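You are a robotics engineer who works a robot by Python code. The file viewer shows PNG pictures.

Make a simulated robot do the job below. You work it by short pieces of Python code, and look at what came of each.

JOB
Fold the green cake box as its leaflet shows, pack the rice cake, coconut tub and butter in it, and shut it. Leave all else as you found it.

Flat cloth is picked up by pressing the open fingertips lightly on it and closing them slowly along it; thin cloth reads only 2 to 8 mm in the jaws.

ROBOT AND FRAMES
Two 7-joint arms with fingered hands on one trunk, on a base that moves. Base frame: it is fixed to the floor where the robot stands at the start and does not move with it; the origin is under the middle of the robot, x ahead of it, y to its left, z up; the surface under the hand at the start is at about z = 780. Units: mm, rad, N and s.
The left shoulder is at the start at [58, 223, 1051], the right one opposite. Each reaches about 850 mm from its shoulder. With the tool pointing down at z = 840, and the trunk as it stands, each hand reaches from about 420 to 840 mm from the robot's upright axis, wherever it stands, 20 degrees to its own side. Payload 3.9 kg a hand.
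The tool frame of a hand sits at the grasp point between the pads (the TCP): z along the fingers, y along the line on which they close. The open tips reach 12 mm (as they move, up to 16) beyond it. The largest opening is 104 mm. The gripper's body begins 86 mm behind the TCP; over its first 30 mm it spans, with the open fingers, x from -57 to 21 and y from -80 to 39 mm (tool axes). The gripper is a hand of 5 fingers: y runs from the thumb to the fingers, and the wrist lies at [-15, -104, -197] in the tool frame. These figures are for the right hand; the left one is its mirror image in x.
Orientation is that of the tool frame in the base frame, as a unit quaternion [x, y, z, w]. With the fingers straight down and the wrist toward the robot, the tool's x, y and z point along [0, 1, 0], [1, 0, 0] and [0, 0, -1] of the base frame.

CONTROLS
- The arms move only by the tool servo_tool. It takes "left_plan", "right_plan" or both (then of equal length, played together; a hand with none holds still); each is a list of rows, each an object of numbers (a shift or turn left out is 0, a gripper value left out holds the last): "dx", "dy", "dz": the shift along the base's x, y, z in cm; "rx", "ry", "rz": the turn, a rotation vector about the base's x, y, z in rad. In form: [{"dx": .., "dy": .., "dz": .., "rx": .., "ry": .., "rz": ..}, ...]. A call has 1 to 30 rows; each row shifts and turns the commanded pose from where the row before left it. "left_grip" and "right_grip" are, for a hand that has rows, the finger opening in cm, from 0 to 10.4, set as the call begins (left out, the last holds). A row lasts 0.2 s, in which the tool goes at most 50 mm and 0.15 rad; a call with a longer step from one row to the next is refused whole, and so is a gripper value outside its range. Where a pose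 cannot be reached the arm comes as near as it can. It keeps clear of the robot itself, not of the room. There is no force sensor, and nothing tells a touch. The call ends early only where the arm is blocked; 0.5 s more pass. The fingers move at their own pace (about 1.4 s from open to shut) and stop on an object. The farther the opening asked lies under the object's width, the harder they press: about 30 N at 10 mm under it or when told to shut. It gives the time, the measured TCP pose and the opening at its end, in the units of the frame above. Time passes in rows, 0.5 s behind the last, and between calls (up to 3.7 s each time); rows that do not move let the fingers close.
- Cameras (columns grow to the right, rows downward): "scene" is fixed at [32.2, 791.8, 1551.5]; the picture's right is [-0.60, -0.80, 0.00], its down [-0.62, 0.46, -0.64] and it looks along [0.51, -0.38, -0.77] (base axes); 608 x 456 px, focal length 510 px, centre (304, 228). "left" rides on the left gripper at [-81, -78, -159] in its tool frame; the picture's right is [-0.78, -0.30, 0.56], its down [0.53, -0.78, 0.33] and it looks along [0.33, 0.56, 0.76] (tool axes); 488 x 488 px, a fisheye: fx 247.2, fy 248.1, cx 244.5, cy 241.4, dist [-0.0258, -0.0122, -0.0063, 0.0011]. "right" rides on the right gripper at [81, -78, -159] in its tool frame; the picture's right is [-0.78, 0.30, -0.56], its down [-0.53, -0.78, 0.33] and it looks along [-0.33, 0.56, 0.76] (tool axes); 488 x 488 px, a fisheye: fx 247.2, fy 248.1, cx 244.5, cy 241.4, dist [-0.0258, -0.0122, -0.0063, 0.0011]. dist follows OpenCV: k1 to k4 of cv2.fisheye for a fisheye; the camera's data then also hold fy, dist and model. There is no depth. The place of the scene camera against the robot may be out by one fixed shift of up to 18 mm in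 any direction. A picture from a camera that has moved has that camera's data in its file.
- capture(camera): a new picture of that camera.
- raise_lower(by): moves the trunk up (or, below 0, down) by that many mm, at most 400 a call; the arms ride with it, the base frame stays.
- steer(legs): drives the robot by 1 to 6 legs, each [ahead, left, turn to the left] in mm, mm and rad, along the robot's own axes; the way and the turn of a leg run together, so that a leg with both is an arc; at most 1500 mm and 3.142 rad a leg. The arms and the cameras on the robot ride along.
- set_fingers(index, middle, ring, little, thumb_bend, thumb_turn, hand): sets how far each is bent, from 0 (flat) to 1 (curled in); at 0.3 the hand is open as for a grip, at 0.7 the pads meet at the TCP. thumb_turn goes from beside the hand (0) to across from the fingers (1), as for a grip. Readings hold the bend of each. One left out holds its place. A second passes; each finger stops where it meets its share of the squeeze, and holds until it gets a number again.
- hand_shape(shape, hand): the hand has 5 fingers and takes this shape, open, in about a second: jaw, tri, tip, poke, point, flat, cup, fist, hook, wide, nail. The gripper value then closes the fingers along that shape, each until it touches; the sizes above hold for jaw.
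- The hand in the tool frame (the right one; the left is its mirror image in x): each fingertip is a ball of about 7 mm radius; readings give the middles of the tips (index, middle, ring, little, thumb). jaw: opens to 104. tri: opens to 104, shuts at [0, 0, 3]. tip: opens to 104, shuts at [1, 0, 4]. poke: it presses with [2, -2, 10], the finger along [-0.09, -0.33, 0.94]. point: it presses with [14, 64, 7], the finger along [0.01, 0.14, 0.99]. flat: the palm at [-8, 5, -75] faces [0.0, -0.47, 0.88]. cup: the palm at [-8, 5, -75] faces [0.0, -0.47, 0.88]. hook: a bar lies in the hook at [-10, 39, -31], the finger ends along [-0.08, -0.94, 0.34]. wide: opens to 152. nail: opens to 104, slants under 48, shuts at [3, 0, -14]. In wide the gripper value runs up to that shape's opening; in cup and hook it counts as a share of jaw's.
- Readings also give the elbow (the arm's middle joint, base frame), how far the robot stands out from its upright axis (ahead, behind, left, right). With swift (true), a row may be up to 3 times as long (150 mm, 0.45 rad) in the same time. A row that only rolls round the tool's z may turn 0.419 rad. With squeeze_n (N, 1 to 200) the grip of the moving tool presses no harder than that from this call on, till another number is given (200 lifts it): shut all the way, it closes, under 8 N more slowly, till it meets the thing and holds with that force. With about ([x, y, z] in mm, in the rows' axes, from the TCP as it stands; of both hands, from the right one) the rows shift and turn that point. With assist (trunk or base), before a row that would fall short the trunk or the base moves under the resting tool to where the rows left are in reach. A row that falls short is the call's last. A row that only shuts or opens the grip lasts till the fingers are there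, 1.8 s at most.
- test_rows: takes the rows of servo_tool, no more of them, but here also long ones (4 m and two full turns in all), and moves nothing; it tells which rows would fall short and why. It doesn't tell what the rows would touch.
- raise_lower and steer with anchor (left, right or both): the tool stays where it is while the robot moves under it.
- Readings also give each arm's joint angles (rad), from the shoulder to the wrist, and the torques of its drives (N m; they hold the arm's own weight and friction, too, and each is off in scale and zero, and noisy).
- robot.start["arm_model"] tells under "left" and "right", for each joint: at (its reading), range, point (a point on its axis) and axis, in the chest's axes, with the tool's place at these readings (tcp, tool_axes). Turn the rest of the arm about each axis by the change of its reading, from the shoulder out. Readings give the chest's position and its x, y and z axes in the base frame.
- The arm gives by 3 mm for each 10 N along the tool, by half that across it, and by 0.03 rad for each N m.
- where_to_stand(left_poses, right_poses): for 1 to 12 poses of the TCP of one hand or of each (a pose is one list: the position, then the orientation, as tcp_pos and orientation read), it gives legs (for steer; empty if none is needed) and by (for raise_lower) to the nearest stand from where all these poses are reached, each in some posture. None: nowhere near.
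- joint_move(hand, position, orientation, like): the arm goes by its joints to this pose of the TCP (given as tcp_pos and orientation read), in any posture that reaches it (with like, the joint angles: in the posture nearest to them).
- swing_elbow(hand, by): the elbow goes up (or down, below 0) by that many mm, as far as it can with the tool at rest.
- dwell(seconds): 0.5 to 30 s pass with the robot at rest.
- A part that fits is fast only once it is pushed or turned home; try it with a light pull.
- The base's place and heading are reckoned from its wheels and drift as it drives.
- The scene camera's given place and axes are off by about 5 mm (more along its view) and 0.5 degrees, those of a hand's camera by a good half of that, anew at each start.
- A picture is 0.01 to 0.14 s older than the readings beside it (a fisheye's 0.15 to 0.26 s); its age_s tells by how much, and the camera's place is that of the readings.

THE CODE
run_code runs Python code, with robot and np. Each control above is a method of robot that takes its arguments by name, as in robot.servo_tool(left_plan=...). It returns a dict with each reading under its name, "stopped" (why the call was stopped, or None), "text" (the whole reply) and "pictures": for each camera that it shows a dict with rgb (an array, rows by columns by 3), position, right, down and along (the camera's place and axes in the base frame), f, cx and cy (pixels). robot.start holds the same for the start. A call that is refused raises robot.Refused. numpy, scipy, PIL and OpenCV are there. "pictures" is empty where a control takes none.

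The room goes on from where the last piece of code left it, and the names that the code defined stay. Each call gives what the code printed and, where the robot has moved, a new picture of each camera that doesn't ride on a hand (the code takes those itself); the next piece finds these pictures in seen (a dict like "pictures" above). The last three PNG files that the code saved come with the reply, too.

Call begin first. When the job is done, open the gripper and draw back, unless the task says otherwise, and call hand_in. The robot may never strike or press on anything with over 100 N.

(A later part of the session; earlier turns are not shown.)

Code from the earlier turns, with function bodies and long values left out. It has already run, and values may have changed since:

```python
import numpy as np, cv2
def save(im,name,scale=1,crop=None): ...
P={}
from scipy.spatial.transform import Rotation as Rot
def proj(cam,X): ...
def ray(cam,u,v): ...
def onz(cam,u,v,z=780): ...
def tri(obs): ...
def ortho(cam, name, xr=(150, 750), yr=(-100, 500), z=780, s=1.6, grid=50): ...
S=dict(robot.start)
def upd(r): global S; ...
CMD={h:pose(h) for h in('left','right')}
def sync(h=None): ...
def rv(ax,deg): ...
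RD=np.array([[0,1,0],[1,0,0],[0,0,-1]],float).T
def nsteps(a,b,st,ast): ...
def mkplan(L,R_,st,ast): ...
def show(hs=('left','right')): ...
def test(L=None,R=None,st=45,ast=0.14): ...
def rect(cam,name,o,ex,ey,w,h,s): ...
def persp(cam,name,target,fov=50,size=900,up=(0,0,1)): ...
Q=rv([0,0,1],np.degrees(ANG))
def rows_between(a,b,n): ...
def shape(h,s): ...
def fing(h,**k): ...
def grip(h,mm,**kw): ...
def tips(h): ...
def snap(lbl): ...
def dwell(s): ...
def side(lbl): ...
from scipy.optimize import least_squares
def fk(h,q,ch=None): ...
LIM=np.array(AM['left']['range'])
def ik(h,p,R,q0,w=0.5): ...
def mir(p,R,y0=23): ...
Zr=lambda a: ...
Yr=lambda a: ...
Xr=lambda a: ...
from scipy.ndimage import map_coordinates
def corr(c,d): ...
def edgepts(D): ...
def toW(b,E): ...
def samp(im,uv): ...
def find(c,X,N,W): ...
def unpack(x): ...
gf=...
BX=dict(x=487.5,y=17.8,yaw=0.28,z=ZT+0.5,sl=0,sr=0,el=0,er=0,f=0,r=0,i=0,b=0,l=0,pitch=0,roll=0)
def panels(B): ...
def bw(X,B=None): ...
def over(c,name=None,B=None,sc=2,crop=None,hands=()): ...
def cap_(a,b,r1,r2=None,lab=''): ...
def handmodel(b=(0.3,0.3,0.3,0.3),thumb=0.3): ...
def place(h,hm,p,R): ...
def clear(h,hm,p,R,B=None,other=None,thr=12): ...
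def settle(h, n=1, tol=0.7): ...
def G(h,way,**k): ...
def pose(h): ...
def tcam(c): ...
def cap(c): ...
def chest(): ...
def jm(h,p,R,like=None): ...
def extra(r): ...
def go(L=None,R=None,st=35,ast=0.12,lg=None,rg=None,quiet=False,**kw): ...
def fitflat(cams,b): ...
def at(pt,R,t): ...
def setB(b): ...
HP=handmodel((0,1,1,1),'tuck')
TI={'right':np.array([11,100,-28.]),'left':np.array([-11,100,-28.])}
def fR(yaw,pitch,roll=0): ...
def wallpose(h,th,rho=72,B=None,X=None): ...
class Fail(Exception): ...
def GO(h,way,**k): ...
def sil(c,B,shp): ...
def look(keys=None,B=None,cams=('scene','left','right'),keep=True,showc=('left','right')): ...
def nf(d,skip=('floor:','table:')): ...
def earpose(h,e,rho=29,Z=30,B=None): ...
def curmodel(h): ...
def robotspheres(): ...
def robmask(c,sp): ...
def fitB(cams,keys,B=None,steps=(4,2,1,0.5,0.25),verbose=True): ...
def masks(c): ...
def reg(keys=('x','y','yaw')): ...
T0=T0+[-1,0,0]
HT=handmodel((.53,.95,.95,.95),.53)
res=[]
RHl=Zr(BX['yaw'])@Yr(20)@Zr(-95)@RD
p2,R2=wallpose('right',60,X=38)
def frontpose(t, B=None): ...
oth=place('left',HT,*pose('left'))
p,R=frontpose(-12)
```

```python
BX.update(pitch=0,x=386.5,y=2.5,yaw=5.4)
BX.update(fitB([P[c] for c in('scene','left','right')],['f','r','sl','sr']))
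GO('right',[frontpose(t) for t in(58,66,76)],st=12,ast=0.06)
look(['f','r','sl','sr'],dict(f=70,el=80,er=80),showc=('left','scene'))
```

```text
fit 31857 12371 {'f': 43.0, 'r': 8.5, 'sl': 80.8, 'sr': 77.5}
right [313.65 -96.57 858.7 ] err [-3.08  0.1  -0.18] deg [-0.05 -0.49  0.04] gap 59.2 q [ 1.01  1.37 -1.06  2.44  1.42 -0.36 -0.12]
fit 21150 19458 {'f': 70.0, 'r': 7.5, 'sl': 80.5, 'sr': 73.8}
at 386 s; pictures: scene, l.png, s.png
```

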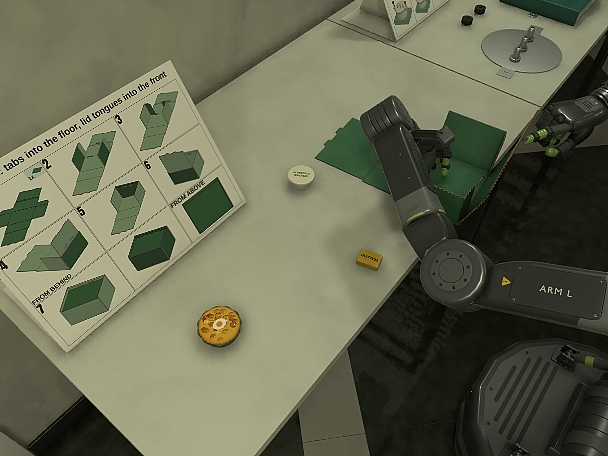

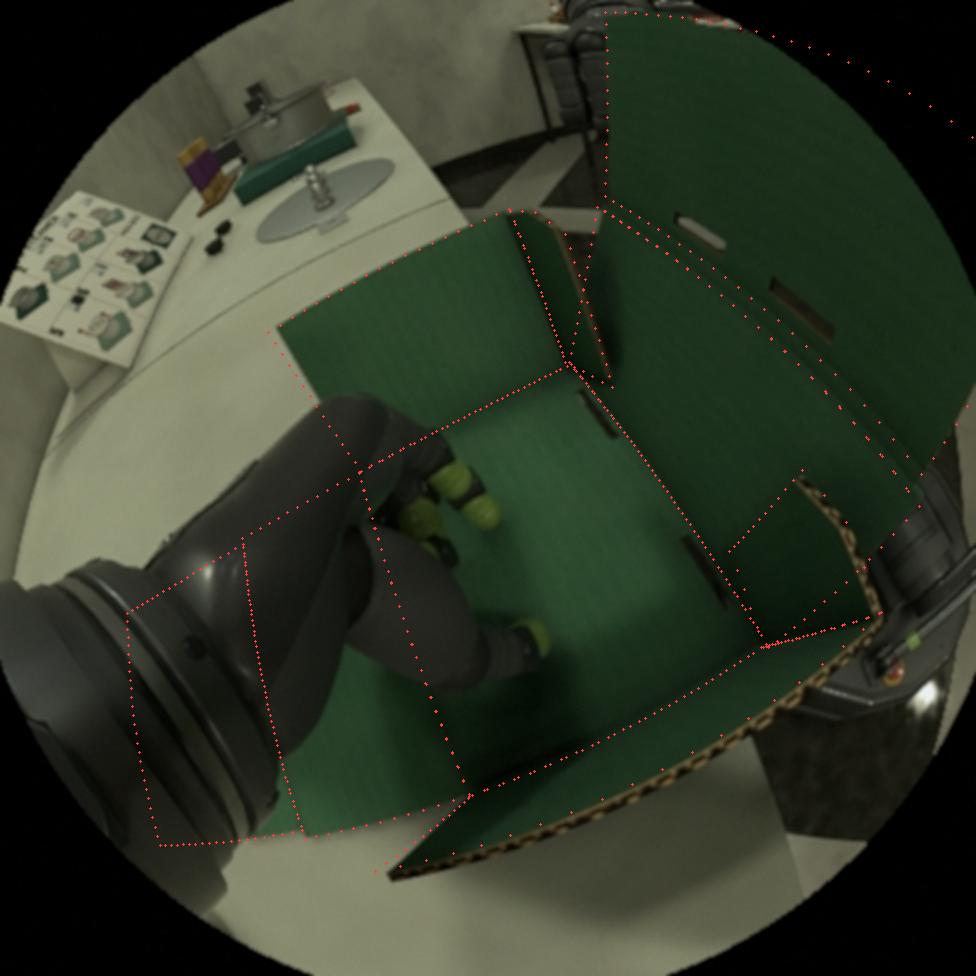

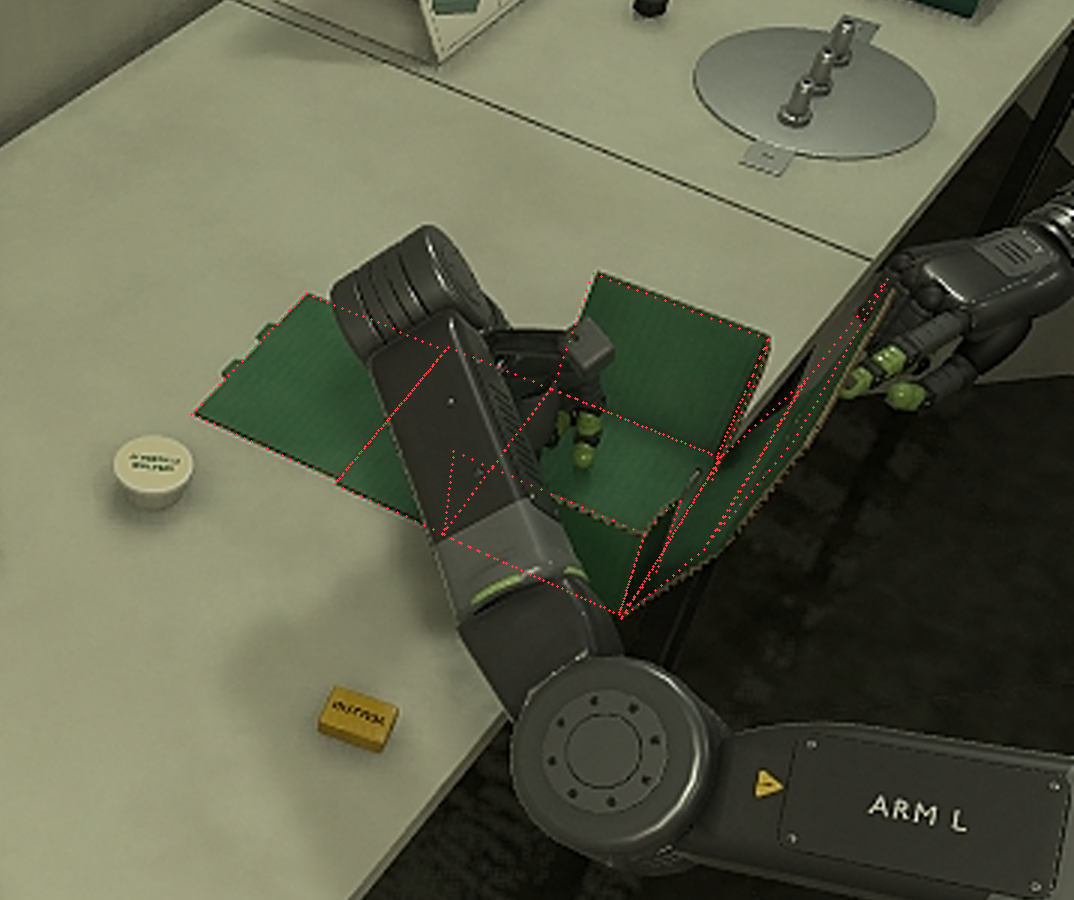

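```python
GO('right',[frontpose(t) for t in(84,90,100,110)],st=10,ast=0.06)
print(S['right_fingertips'][0],np.array(S['left_joint torques']))
look(['f','r','i','sl','sr'],dict(f=88,r=10,i=5,el=88,er=88),showc=('left','scene','right'))
```

```text
right [357.07 -89.3  877.4 ] err [-2.47 -0.97 -0.64] deg [-0.01 -0.24  0.26] gap 49.7 q [ 1.16  1.16 -0.97  2.4   1.15 -0.79  0.34]
[9.2, 94.0, -22.2] [10.44 -0.04  2.    3.03 -0.33  0.36 -0.54]
fit 43076 27160 {'f': 93.0, 'r': 11.8, 'i': 2.0, 'sl': 81.5, 'sr': 70.0}
at 388 s; pictures: scene, l.png, s.png, r.png
```

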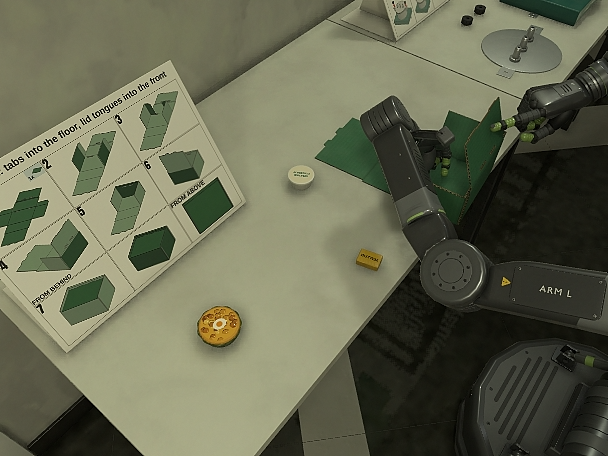

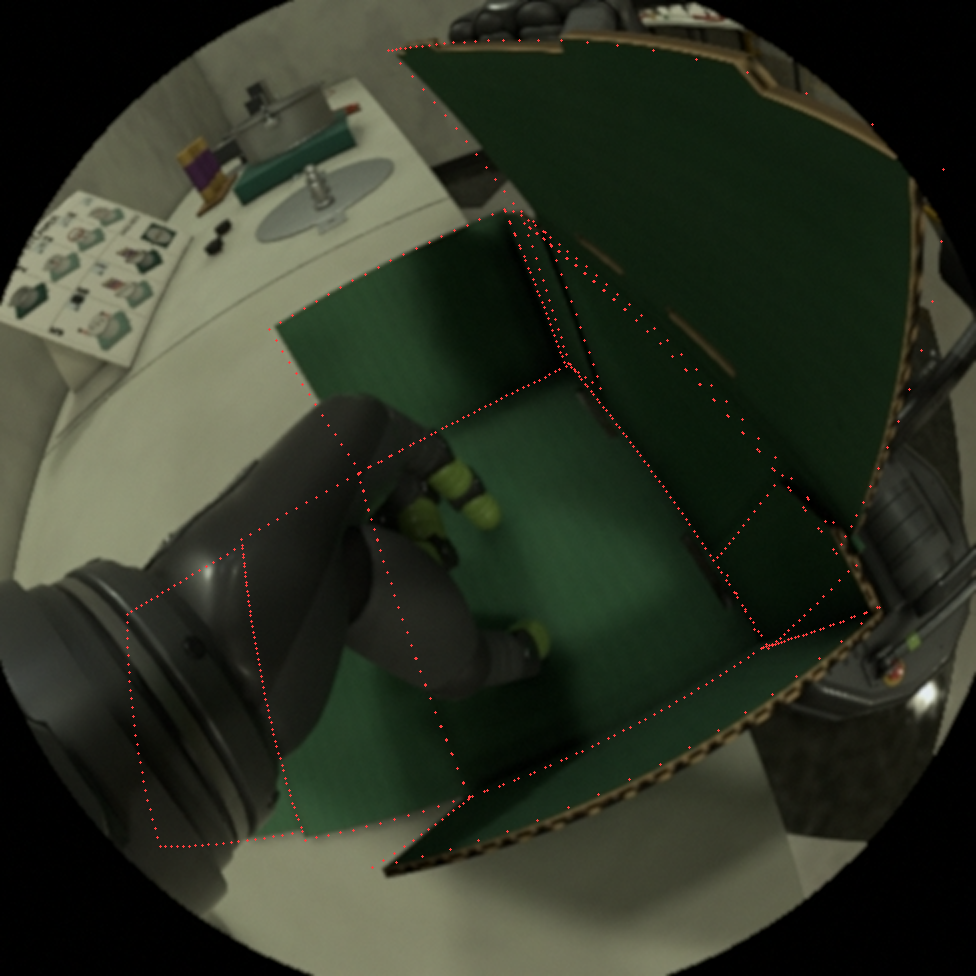

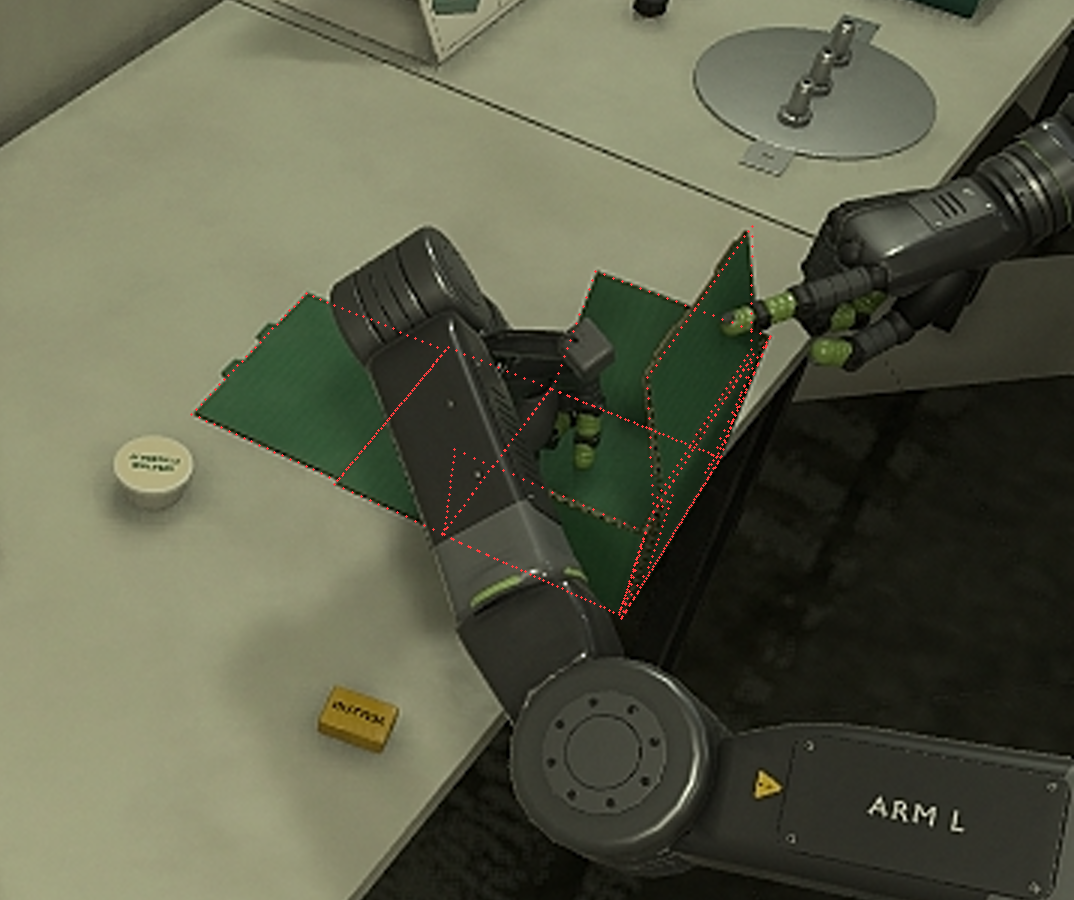

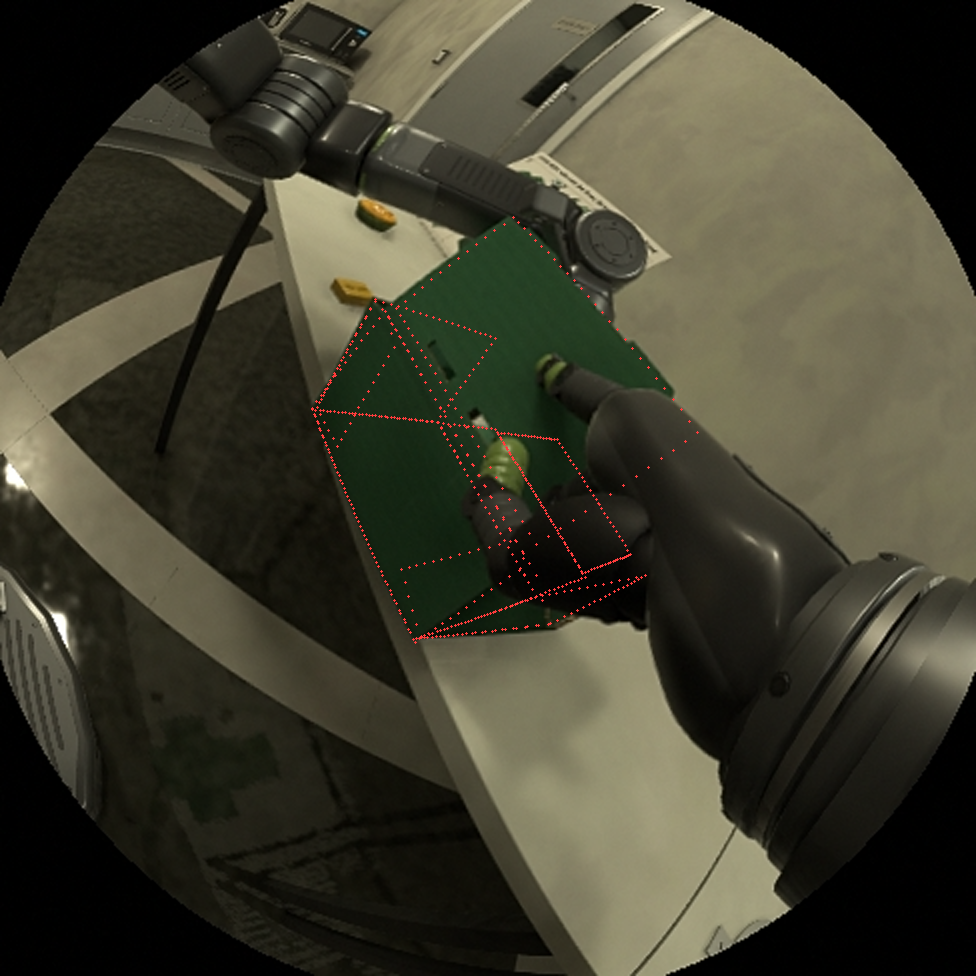

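```python
GO('right',[frontpose(t) for t in(120,130,140)],st=8,ast=0.06)
print(S['right_fingertips'][0],np.array(S['left_joint torques']))
look(['f','r','i','sl','sr','x'],dict(f=94,r=25,i=20),showc=('left','scene','right'))
print(nf(clear('left',HT,*pose('left'),thr=25)))
```

```text
right [375.02 -87.98 878.  ] err [-2.65  0.5  -0.44] deg [ 0.43 -0.27  0.03] gap 55.3 q [ 1.29  1.   -1.    2.32  1.16 -1.08  0.45]
[21.5, 100.4, -32.2] [10.57 -0.41  1.64  3.3  -0.4   0.47 -0.51]
fit 67088 40890 {'f': 90.0, 'r': 20.0, 'i': 20.5, 'sl': 81.8, 'sr': 71.5, 'x': 385.5}
{'i:cam': 13, 'floor:index': 21, 'table:index': 22}
at 390 s; pictures: scene, l.png, s.png, r.png
```

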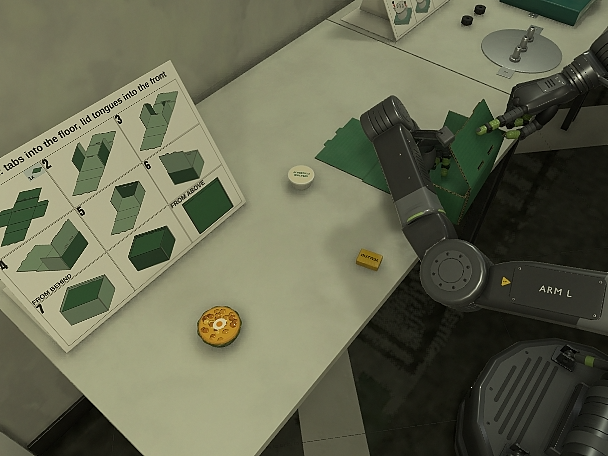

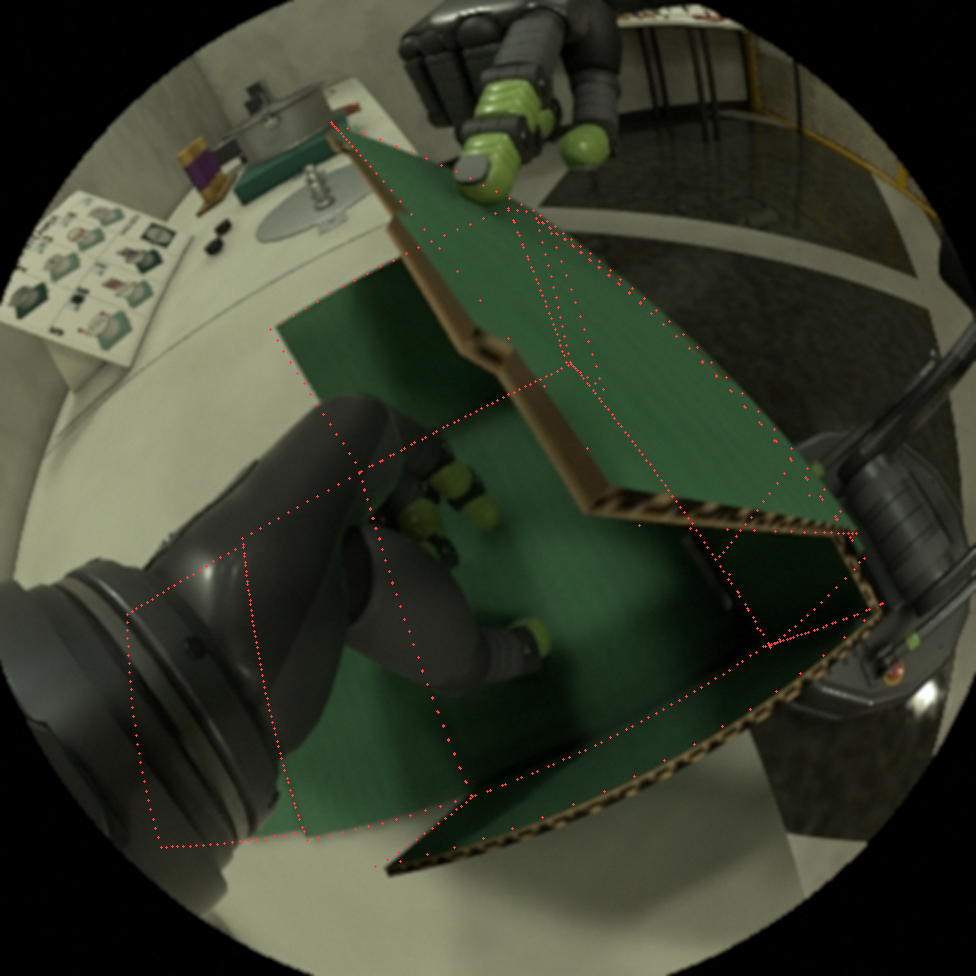

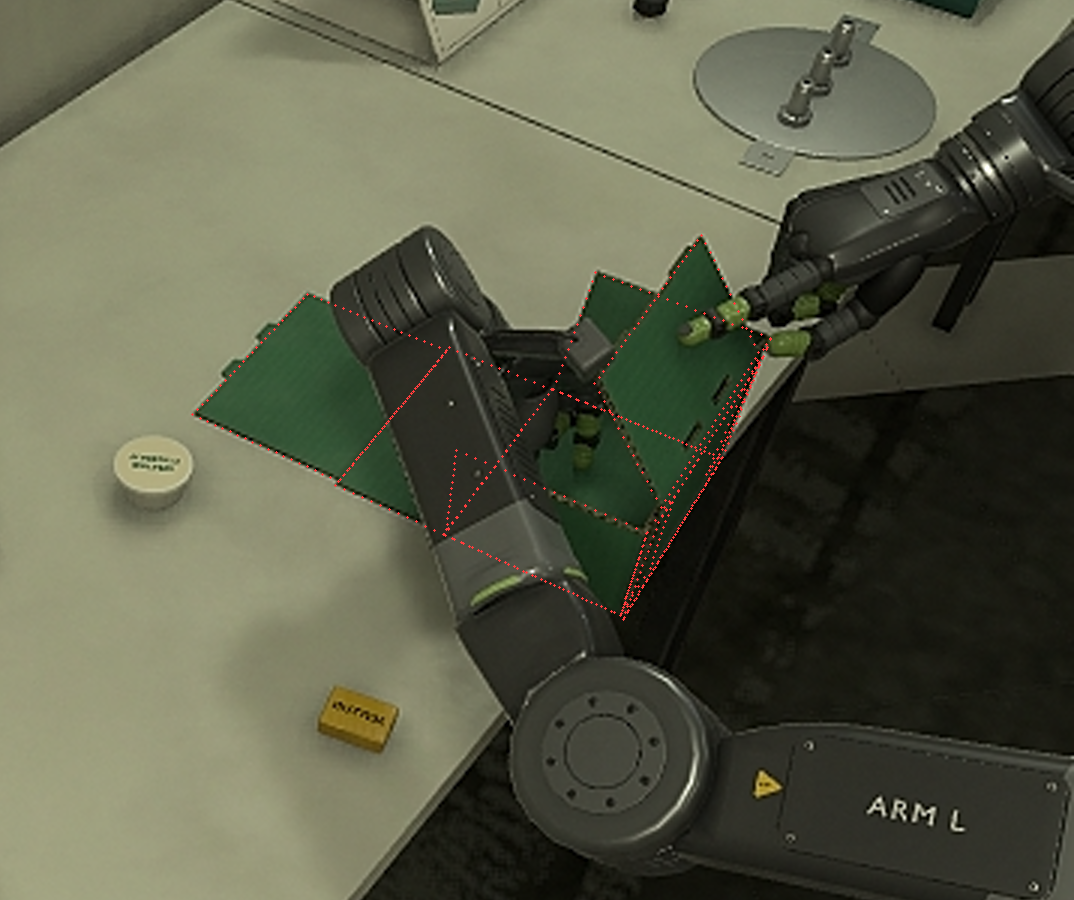

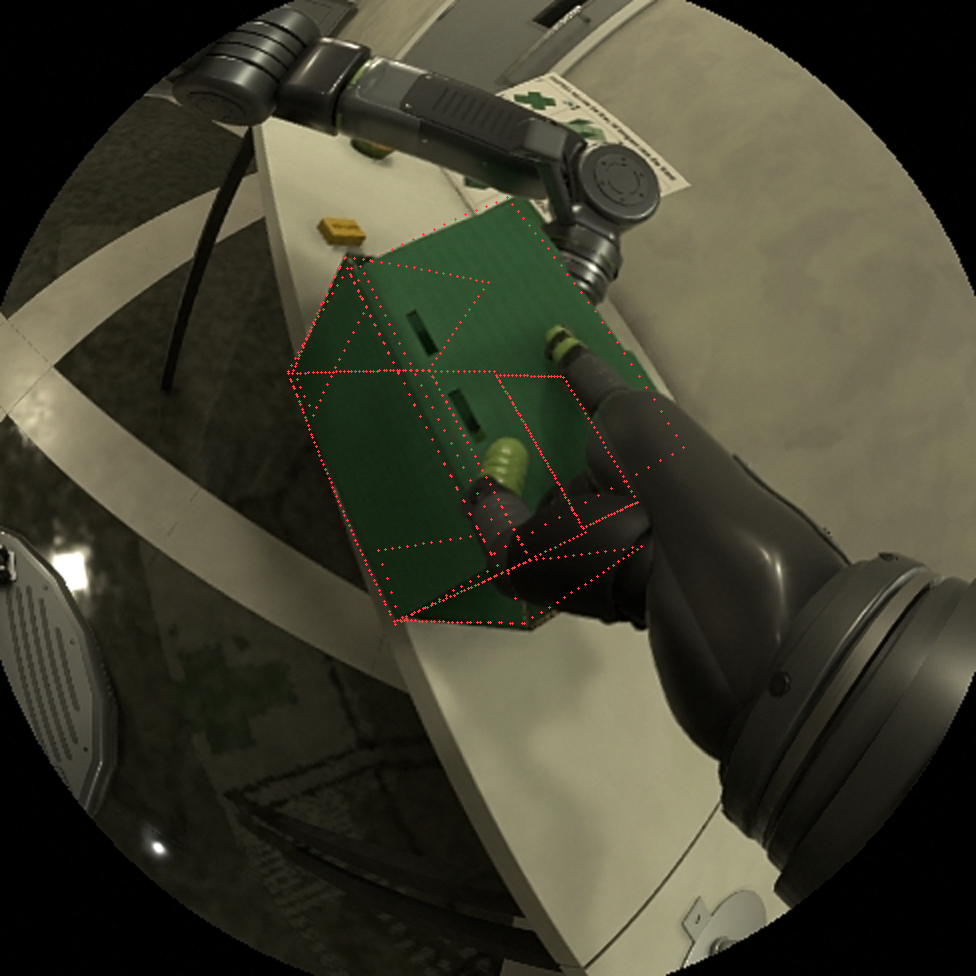

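```python
for g in(50,56,62,70): print(g,{k:v for k,v in clear('left',HT,*pose('left'),B=dict(BX,f=91,r=g/2,i=g/2),thr=25).items() if k[0]=='i'})
def frontpose2(t):
    g=np.radians(t-90); q=np.array([0,92])+7.3*np.array([np.sin(g/2),np.cos(g/2)])+62*np.array([np.sin(g),np.cos(g)])+9.5*np.array([-np.cos(g),np.sin(g)])
    R=Zr(BX['yaw'])@fR(np.interp(t,[140,165],[42,30]),np.interp(t,[140,165],[22,42]))
    return at(bw([q[0],-20,q[1]]),R,TI['right'])
for t in(150,160): print(clear('right',HP,*frontpose2(t),B=dict(BX,f=91,r=(t-98)/2,i=(t-98)/2),other=place('left',HT,*pose('left')),thr=14))
GO('right',[frontpose2(t) for t in(150,160)],st=8,ast=0.06)
print(S['right_fingertips'][0])
look(['f','r','i'],dict(f=91,r=30,i=30),showc=()); over(P['scene'],'s0.png',sc=3,crop=(250,20,608,320))
GO('right',[frontpose2(145),frontpose(130),frontpose(110),frontpose(90),frontpose(80),frontpose(70)],st=12,ast=0.07)
look(['f','r','i','sl','sr'],dict(f=66,r=15,i=15),showc=('left','scene'))
```

```text
50 {}
56 {'i:palm': 25}
62 {'i:palm': 16}
70 {'i:palm': 5, 'i:thumb': 14, 'i:index': 21, 'i:wrist': 24}
{'i:index_tip': -4, 'i:index': 10}
{'i:index_tip': -5, 'i:index': 10}
right [368.85 -83.36 888.4 ] err [-3.57 -0.27 -1.33] deg [ 0.2  -0.16  0.21] gap 54.1 q [ 1.49  0.79 -1.06  2.21  1.25 -1.5   0.66]
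[2.8, 98.1, -28.5]
fit 33481 26870 {'f': 88.5, 'r': 36.2, 'i': 34.5}
right [ 303.81 -101.75  851.8 ] err [-0.34 -1.15  0.09] deg [-0.14  0.16  0.01] gap 50.7 q [ 0.94  1.41 -1.03  2.43  1.68 -0.33 -0.41]
fit 28103 16799 {'f': 63.2, 'r': 13.2, 'i': 13.8, 'sl': 83.5, 'sr': 74.5}
at 396 s; pictures: scene, s0.png, l.png, s.png
```

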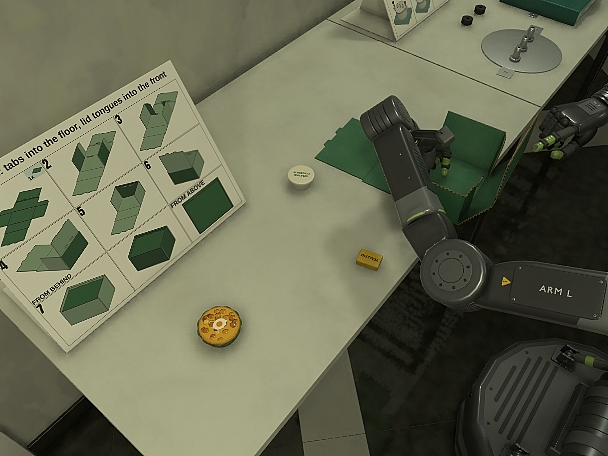

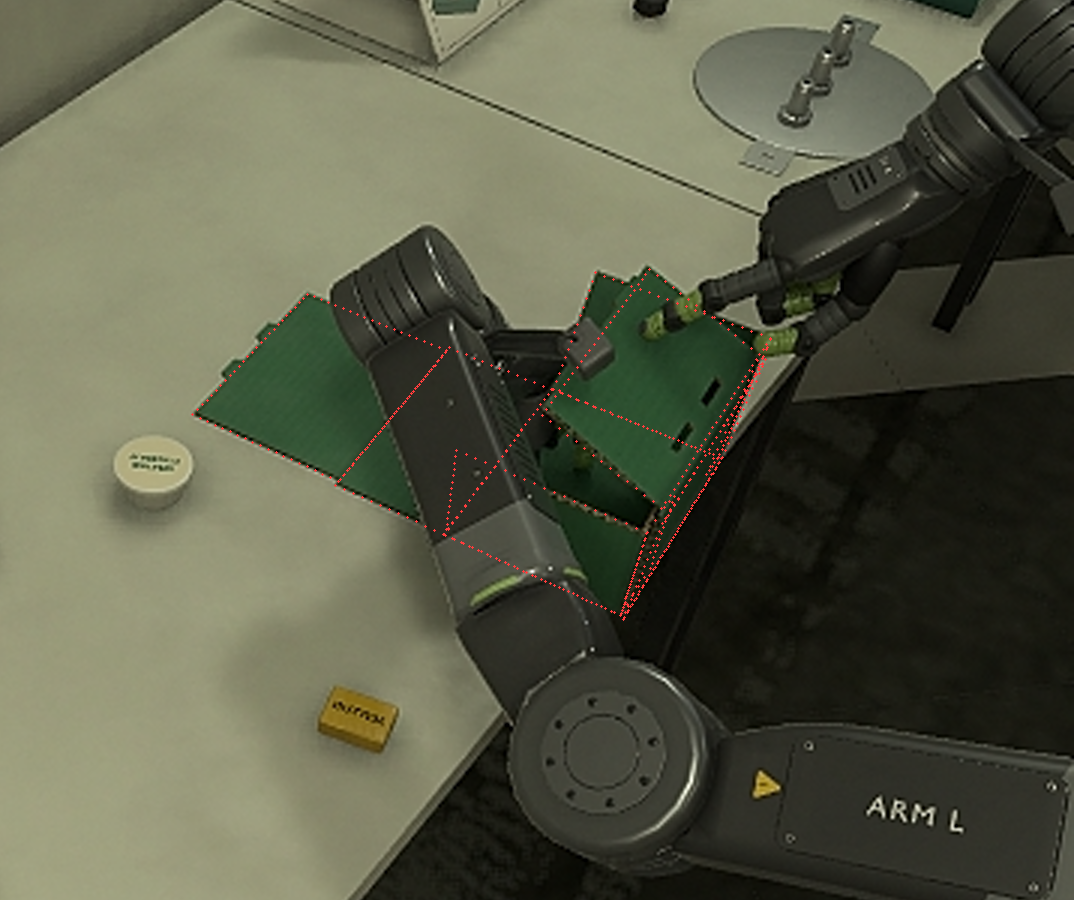

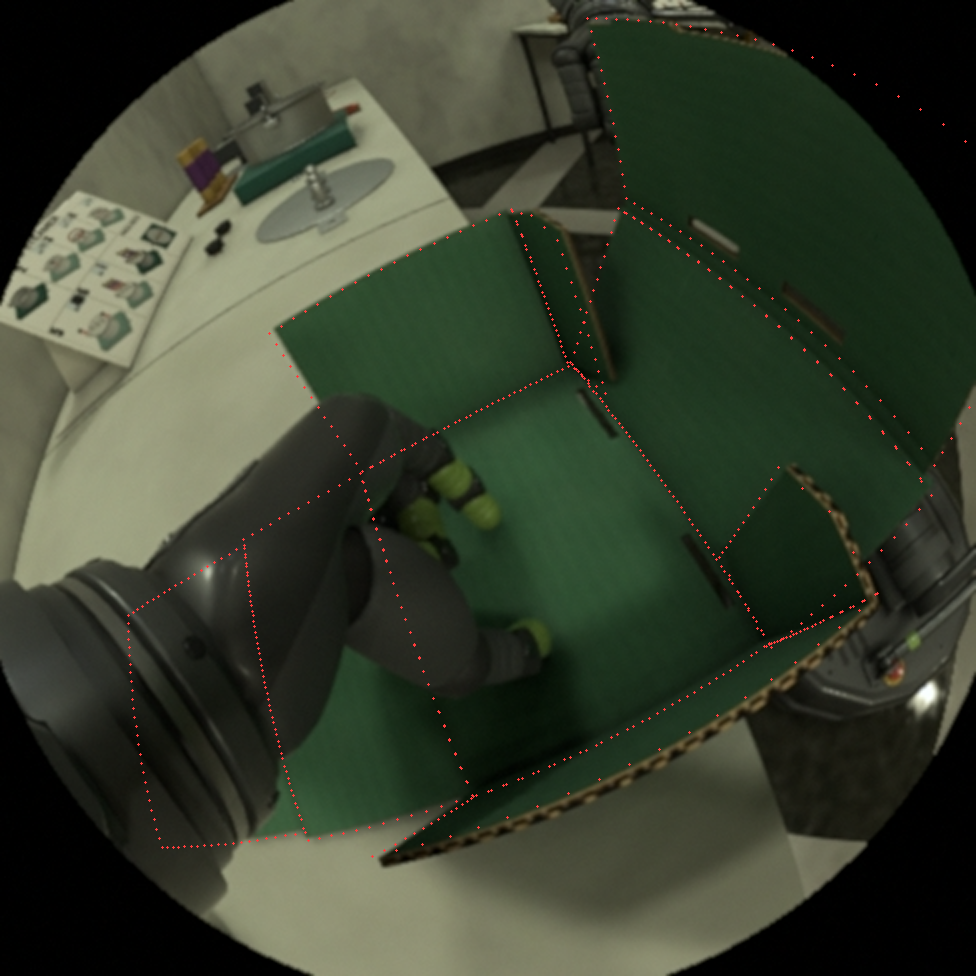

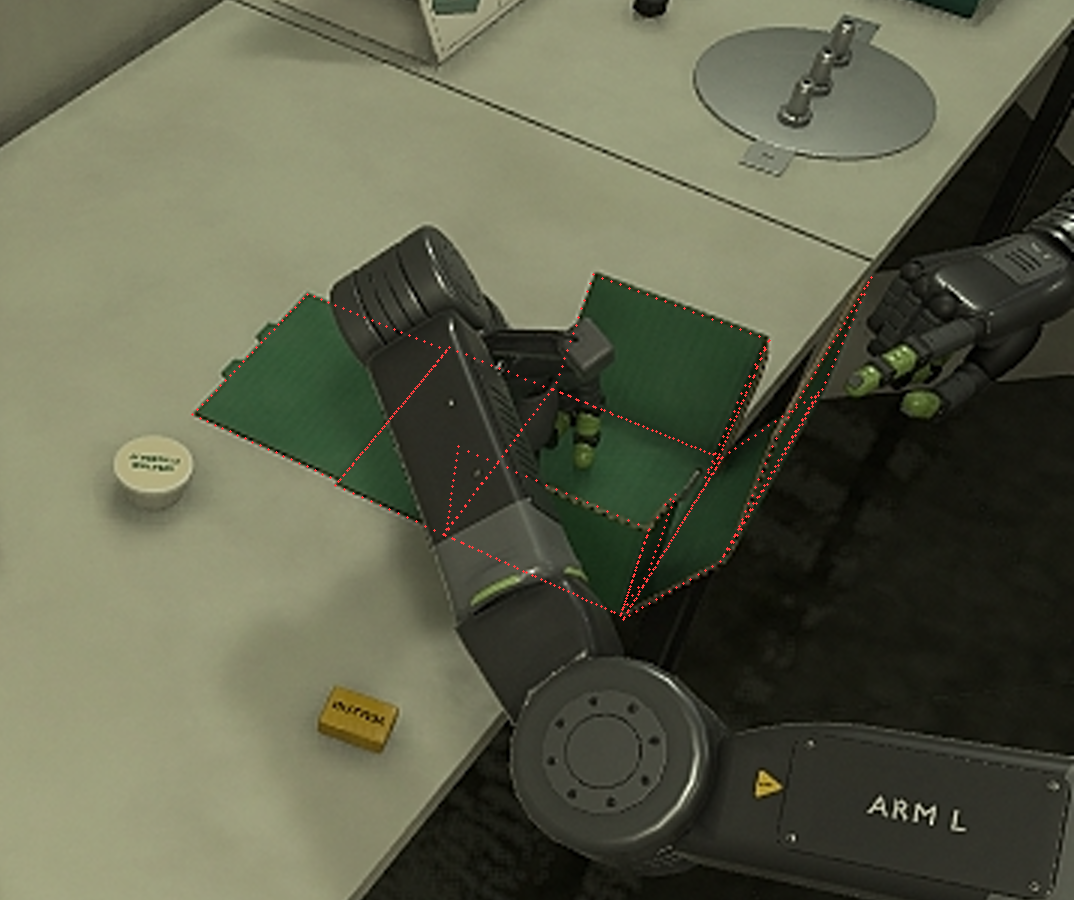

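```python
p,R=CMD['right']; GO('right',[(p+[0,-110,20],R),([400,-250,930],Zr(80)@RD)])
p,R=CMD['left']; GO('left',[(p+[0,0,20],R)],st=6,quiet=True)
p,R=CMD['left']; way=[(p+[15,5,50],R),(p+[20,15,115],R),(p+[0,170,125],R),([440,260,920],Zr(-80)@RD)]
for w in way: print(nf(clear('left',HT,*w,thr=15)))
GO('left',way,st=25)
shape('right','tip'); grip('right',44); shape('left','jaw'); grip('left',40); dwell(0.5)
look(['x','y','yaw','f','r','sl','sr'],showc=('left','right'))
```

```text
right [ 397.72 -249.08  931.6 ] err [-2.28  0.92  1.6 ] deg [-0.22  0.05 -0.14] gap 50.7 q [ 1.38  1.08 -0.78  1.76  1.92 -1.57 -0.69]
{}
{}
{}
{}
left [439.53 258.68 920.9 ] err [-0.47 -1.32  0.9 ] deg [ 0.23  0.11 -0.02] gap 43.9 q [ 1.42  0.93 -0.82  1.64  1.83 -1.57 -0.7 ]
fit 13463 13116 {'x': 385.5, 'y': 2.5, 'yaw': 5.0, 'f': 63.2, 'r': 15.0, 'sl': 85.8, 'sr': 74.8}
at 410 s; pictures: scene, l.png, r.png
```

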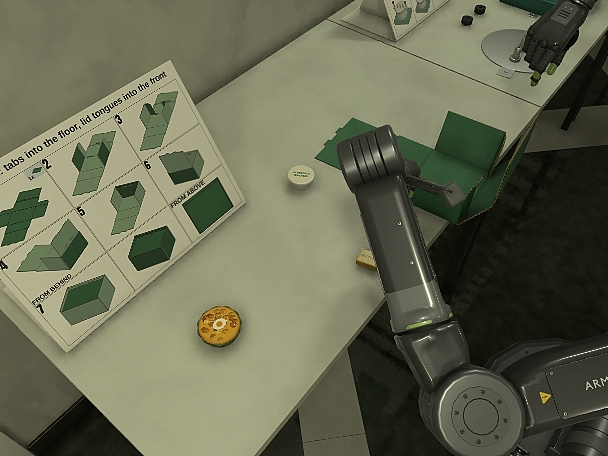

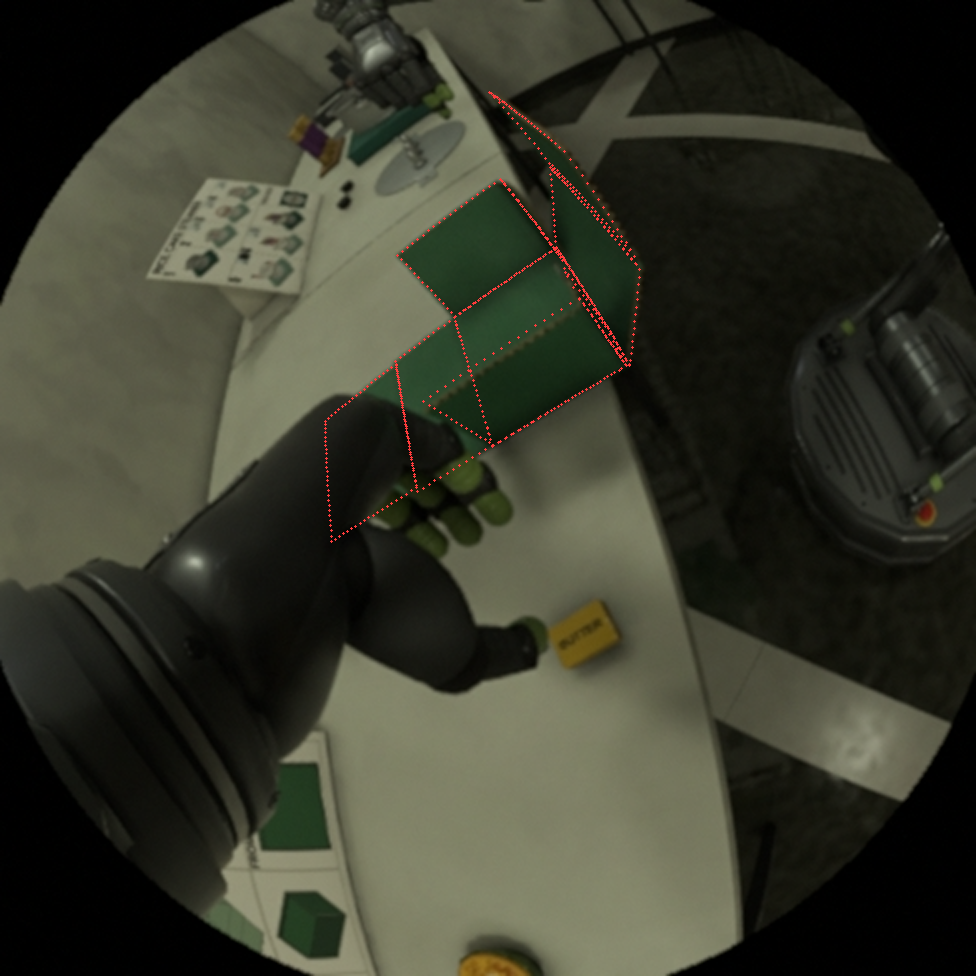

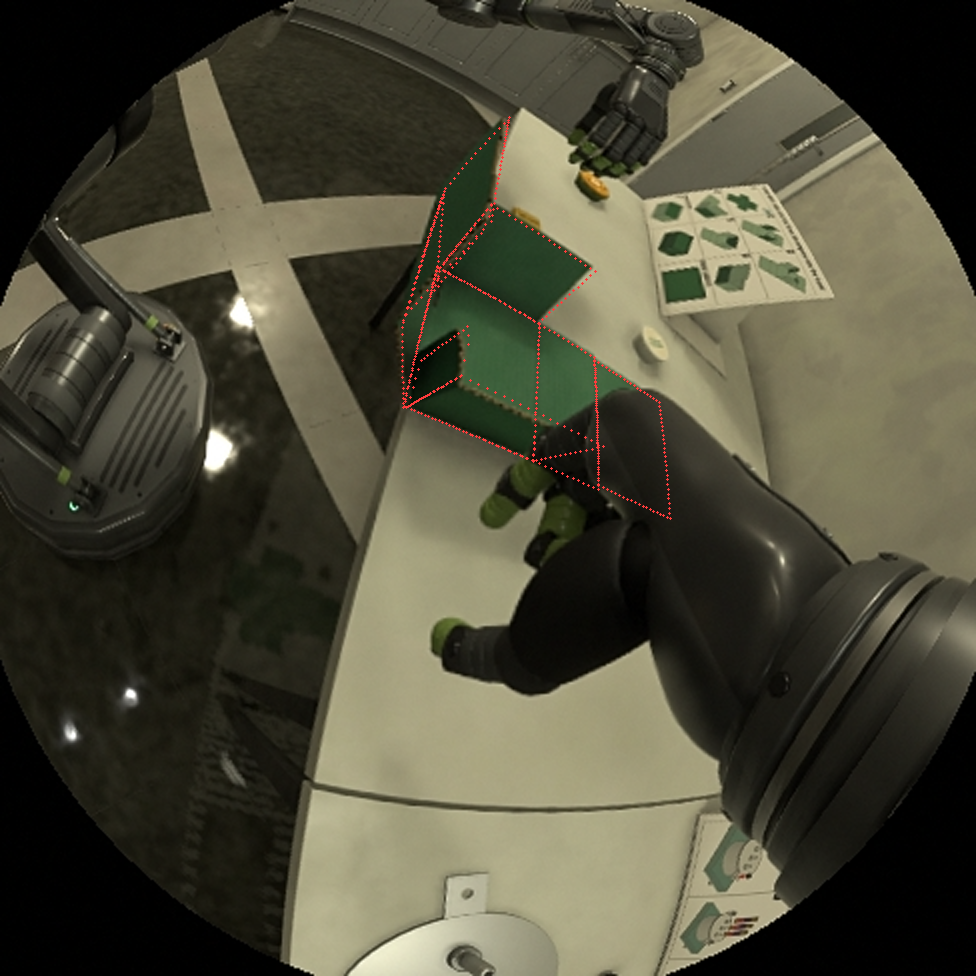

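```python
def brown(c):
    if 'brown' not in c:
        a=cv2.GaussianBlur(c['rgb'].astype(np.float32),(0,0),0.7); r,g,b=a[...,0],a[...,1],a[...,2]
        c['brown']=np.clip((r-0.93*g)/(g+12)+0.25,0,0.55)*np.clip((r-b)/(r+8)*4,0,1)
    return c['brown']
def edgescore(cams,B,pn,i0,i1,t=(0.08,0.92)):
    Pp=panels(B)[pn]['P']; X=Pp[i0]+np.linspace(*t,60)[:,None]*(Pp[i1]-Pp[i0]); out=[]
    for c in cams:
        u=proj(c,X); out.append(map_coordinates(brown(c),[u[:,1],u[:,0]],order=1,mode='constant').mean())
    return np.array(out)
def wallang(k,cams=('scene','left','right'),rng=(65,100)):
    cs=[P[c] for c in cams]; A=np.arange(rng[0],rng[1],0.25); sc=np.array([edgescore(cs,dict(BX,**{k:a}),k,2,3) for a in A])
    sc2=gf(sc,3,axis=0)-gf(sc,20,axis=0)
    print(k,{c:(float(A[sc2[:,j].argmax()]),round(float(sc2[:,j].max()),3)) for j,c in enumerate(cams)})
wallang('sl'); wallang('sr')
BX.update(sl=83,sr=72.5)
def bend_for(g): return float(np.interp(g,[0,40,50,104],[0.70,0.545,0.51,0.3]))
def jawpose(tipf,tipt,Y=8,B=None):
    B=B or BX; tipf=np.array(tipf,float);tipt=np.array(tipt,float); d=tipf-tipt; L=np.linalg.norm(d); phi=np.degrees(np.arctan2(-d[1],d[0]))
    R=Zr(B['yaw'])@Yr(phi)@RD; m=(tipf+tipt)/2
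    return bw([m[0],Y,m[1]],B)-R@[0,0,3.5],R,L-15
def flapstate(f,al,r=68,off=10.5):
    a=np.radians(f); o=92.7*np.array([-np.cos(a),np.sin(a)]); a1=np.radians(f+al/2); o=o+7.3*np.array([-np.cos(a1),np.sin(a1)])
    a2=np.radians(f+al); u=np.array([-np.cos(a2),np.sin(a2)]); n=np.array([-np.sin(a2),-np.cos(a2)]); return o+r*u+off*n
def tp(f,al,phi,L,**k):
    q=flapstate(f,al,**k); return q,q-L*np.array([np.cos(np.radians(phi)),-np.sin(np.radians(phi))])
PL=[(63,27,tp(63,27,-45,119,off=30)),(63,27,tp(63,27,-45,119,off=12)),(70,34,tp(70,34,-45,119,off=12)),(78,43,tp(78,43,-43,119,off=12)),(84,52,tp(84,52,-40,119,off=12)),(88,62,tp(88,62,-37,119,off=12)),(89,76,tp(89,76,-32,112,off=12)),
 (89,90,(flapstate(89,90,off=12),(-12,62))),(89,102,(flapstate(89,102,off=11),(-10,60))),(89,114,(flapstate(89,114,off=10),(-10,58))),(89,126,(flapstate(89,126,off=9),(-10,55))),(89,138,(flapstate(89,138,off=9),(-10,50))),(89,150,(flapstate(89,150,r=66,off=9),(-10,44))),(89,165,(flapstate(89,165,r=62,off=9),(-9.5,39))),(90,180,(flapstate(90,180,r=58,off=9),(-9.5,37)))]
HT0=handmodel((.7,.95,.95,.95),.7)
RP=Zr(BX['yaw']+90)@RD; pP=bw([118,-89,74]); othR=place('right',HT0,pP,RP)
for f,al,(a,b) in PL:
    p,R,g=jawpose(a,b); bb_=bend_for(g); Bt=dict(BX,f=f,r=al/2,i=al/2,sl=88,sr=88,el=90,er=90)
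    q,e=ik('left',p,R,np.array([0.7,0.6,-0.7,2.1,0.5,-1.5,0.5]))
    print(f,al,'g',round(g),clear('left',handmodel((bb_,)*4,bb_),p,R,B=Bt,other=othR,thr=8),{k:v for k,v in clear('right',HT0,pP,RP,B=Bt,thr=12).items() if k[0]=='i'},q,round(e))
```

```text
sl {'scene': (80.5, 0.031), 'left': (81.25, 0.115), 'right': (80.25, 0.041)}
sr {'scene': (65.0, 0.031), 'left': (72.0, 0.011), 'right': (71.25, 0.106)}
63 27 g 104 {} {} [ 0.59 -0.1  -1.49  2.42 -1.26 -2.01  0.66] 0
63 27 g 104 {'i:index_tip': 6, 'i:middle_tip': 6, 'i:ring_tip': 8} {} [ 0.64 -0.08 -1.44  2.41 -1.17 -2.01  0.7 ] 0
70 34 g 104 {'i:index_tip': 6, 'i:middle_tip': 6} {} [ 0.72 -0.04 -1.37  2.39 -1.04 -2.01  0.74] 0
78 43 g 104 {'i:index_tip': 6, 'i:middle_tip': 6} {} [ 0.81 -0.   -1.28  2.35 -0.86 -2.01  0.81] 0
84 52 g 104 {'i:index_tip': 6, 'i:middle_tip': 6} {} [ 0.86  0.03 -1.21  2.31 -0.71 -1.99  0.86] 0
88 62 g 104 {'i:index_tip': 6, 'i:middle_tip': 6} {} [ 0.88  0.05 -1.15  2.27 -0.61 -1.97  0.88] 0
89 76 g 97 {'i:index_tip': 6, 'i:middle_tip': 6} {'i:index': 10} [ 0.9   0.05 -1.09  2.23 -0.48 -1.98  0.91] 0
89 90 g 82 {'f:thumb_tip': 4, 'i:index_tip': 6, 'i:middle_tip': 6} {'i:index': 8} [ 0.89  0.07 -1.07  2.19 -0.45 -1.93  0.92] 0
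89 102 g 75 {'f:thumb_tip': 2, 'i:index_tip': 5, 'i:middle_tip': 5, 'i:ring_tip': 7, 'f:thumb': 8} {'i:index_tip': 12} [ 0.93  0.06 -1.01  2.16 -0.29 -1.99  0.93] 0
89 114 g 69 {'f:thumb_tip': 2, 'i:index_tip': 3, 'i:middle_tip': 3, 'f:thumb': 6, 'i:ring_tip': 6, 'r:thumb': 7} {} [ 1.34  0.23 -1.28  2.11  0.32 -2.01  1.45] 0
89 126 g 61 {'f:thumb_tip': 2, 'i:index_tip': 2, 'i:middle_tip': 2, 'i:ring_tip': 4, 'f:thumb': 5, 'r:thumb': 5} {} [ 1.31  0.22 -1.19  2.05  0.43 -2.01  1.4 ] 0
89 138 g 53 {'f:thumb_tip': 2, 'i:index_tip': 2, 'i:middle_tip': 2, 'i:ring_tip': 4, 'f:thumb': 5, 'r:thumb': 5} {} [ 1.29  0.21 -1.15  2.01  0.51 -2.01  1.38] 0
89 150 g 42 {'f:thumb_tip': 2, 'i:index_tip': 2, 'i:middle_tip': 2, 'i:ring_tip': 3, 'f:thumb': 5, 'r:thumb': 5} {} [ 1.28  0.21 -1.14  2.    0.55 -2.01  1.38] 0
89 165 g 26 {'i:index_tip': 1, 'i:middle_tip': 1, 'f:thumb_tip': 2, 'i:ring_tip': 2, 'f:thumb': 4, 'r:thumb': 6, 'i:little_tip': 6} {} [ 1.28  0.21 -1.15  2.    0.59 -2.01  1.4 ] 0
90 180 g 11 {'i:ring_tip': 0, 'i:index_tip': 0, 'i:middle_tip': 0, 'i:little_tip': 1, 'f:thumb_tip': 3, 'f:thumb': 5, 'el:little_tip': 6, 'f:ring_tip': 7, 'f:index_tip': 7, 'f:middle_tip': 7, 'r:thumb': 7} {} [ 1.29  0.22 -1.16  2.    0.64 -2.01  1.43] 0
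at 410 s; pictures: none, as the robot has not moved
```

```python
BX.update(sl=81,sr=71.5)
def ikm(h,p,R,q0,ch):
    def f(q):
        a,b,_=fk(h,q,ch); m=np.minimum(q-LIM[:,0],LIM[:,1]-q); return np.r_[a-p,300*Rot.from_matrix(b@R.T).as_rotvec(),1.0*(q-q0),6*np.maximum(0,0.35-m)]
    s=least_squares(f,np.clip(q0,LIM[:,0]+.01,LIM[:,1]-.01),bounds=(LIM[:,0],LIM[:,1]),max_nfev=60); q=s.x
    return q,np.linalg.norm(s.fun[:6]),np.minimum(q-LIM[:,0],LIM[:,1]-q).min()
cp,cR=chest(); ax=Q.T@np.array([*S['robot x, y, heading'][:2],0])+T0
for dx,dy,dyaw in[(0,0,0),(-35,0,0),(-35,-70,0),(-35,-120,15),(-20,-150,20),(-50,-100,15)]:
    ch=(ax+[dx,dy,0]+Zr(dyaw)@(cp-ax),Zr(dyaw)@cR); out=[]
    for i in(1,5,8,11,14):
        p,R,g=jawpose(*PL[i][2]); q,e,m=ikm('left',p,R,np.array([1.1,0.5,-1.2,2.0,0.3,-1.5,1.0]),ch); out.append((round(float(m),2),round(float(q[5]),2),round(float(q[3]),2)))
    q,e,m=ikm('right',pP,RP,np.array([1.4,0.4,-0.9,1.2,1.6,-1.4,-0.7]),ch)
    print(dx,dy,dyaw,out,'R',q,round(e))
```

```text
0 0 0 [(0.11, -1.71, 2.41), (0.24, -1.75, 2.27), (0.25, -1.76, 2.16), (0.29, -1.72, 2.01), (0.3, -1.71, 2.0)] R [ 1.43  0.44 -0.92  1.25  1.65 -1.57 -0.94] 0
-35 0 0 [(0.15, -1.71, 2.37), (0.28, -1.73, 2.19), (0.18, -1.83, 2.06), (0.3, -1.71, 1.89), (0.3, -1.71, 1.88)] R [ 1.49  0.35 -0.93  1.02  1.63 -1.59 -1.06] 0
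-35 -70 0 [(0.0, -1.67, 2.51), (0.16, -1.73, 2.35), (0.24, -1.77, 2.21), (0.3, -1.7, 2.03), (0.31, -1.7, 2.02)] R [ 1.52  0.21 -0.96  0.96  1.6  -1.52 -0.99] 0
-35 -120 15 [(0.0, -1.67, 2.51), (0.27, -1.67, 2.24), (0.36, -1.65, 2.07), (0.33, -1.68, 1.86), (0.32, -1.68, 1.85)] R [ 1.41  0.54 -0.9   1.29  1.59 -1.47 -0.77] 0
-20 -150 20 [(0.0, -1.5, 2.51), (0.25, -1.6, 2.27), (0.42, -1.59, 2.08), (0.34, -1.67, 1.87), (0.33, -1.68, 1.86)] R [ 1.37  0.63 -0.88  1.43  1.57 -1.44 -0.64] 0
-50 -100 15 [(0.05, -1.69, 2.47), (0.34, -1.67, 2.16), (0.37, -1.64, 1.99), (0.33, -1.68, 1.78), (0.33, -1.68, 1.77)] R [ 1.42  0.55 -0.89  1.23  1.6  -1.49 -0.83] 0
at 410 s; pictures: none, as the robot has not moved
```

```python
r=upd(robot.steer(legs=[[-40,0,0]])); sync(); show()
GO('right',[([440,-190,930],Zr(85)@RD)],quiet=True); GO('left',[([430,230,920],Zr(-75)@RD)],quiet=True)
a,b=reg()
```

```text
left [399.8  256.79 921.8 ] err [0. 0. 0.] deg [0. 0. 0.] gap 40.2 q [ 1.42  0.93 -0.82  1.64  1.83 -1.57 -0.7 ]
right [ 360.2 -247.5  930.3] err [0. 0. 0.] deg [0. 0. 0.] gap 42.9 q [ 1.38  1.08 -0.78  1.76  1.92 -1.57 -0.7 ]
fit 5209 5147 {'x': 385.0, 'y': 3.8, 'yaw': 5.0}
fit 12722 10641 {'x': 389.8, 'y': 2.5, 'yaw': 5.2}
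scene-hand {'x': -4.75, 'y': 1.25, 'yaw': -0.2}
at 413 s; pictures: scene
```

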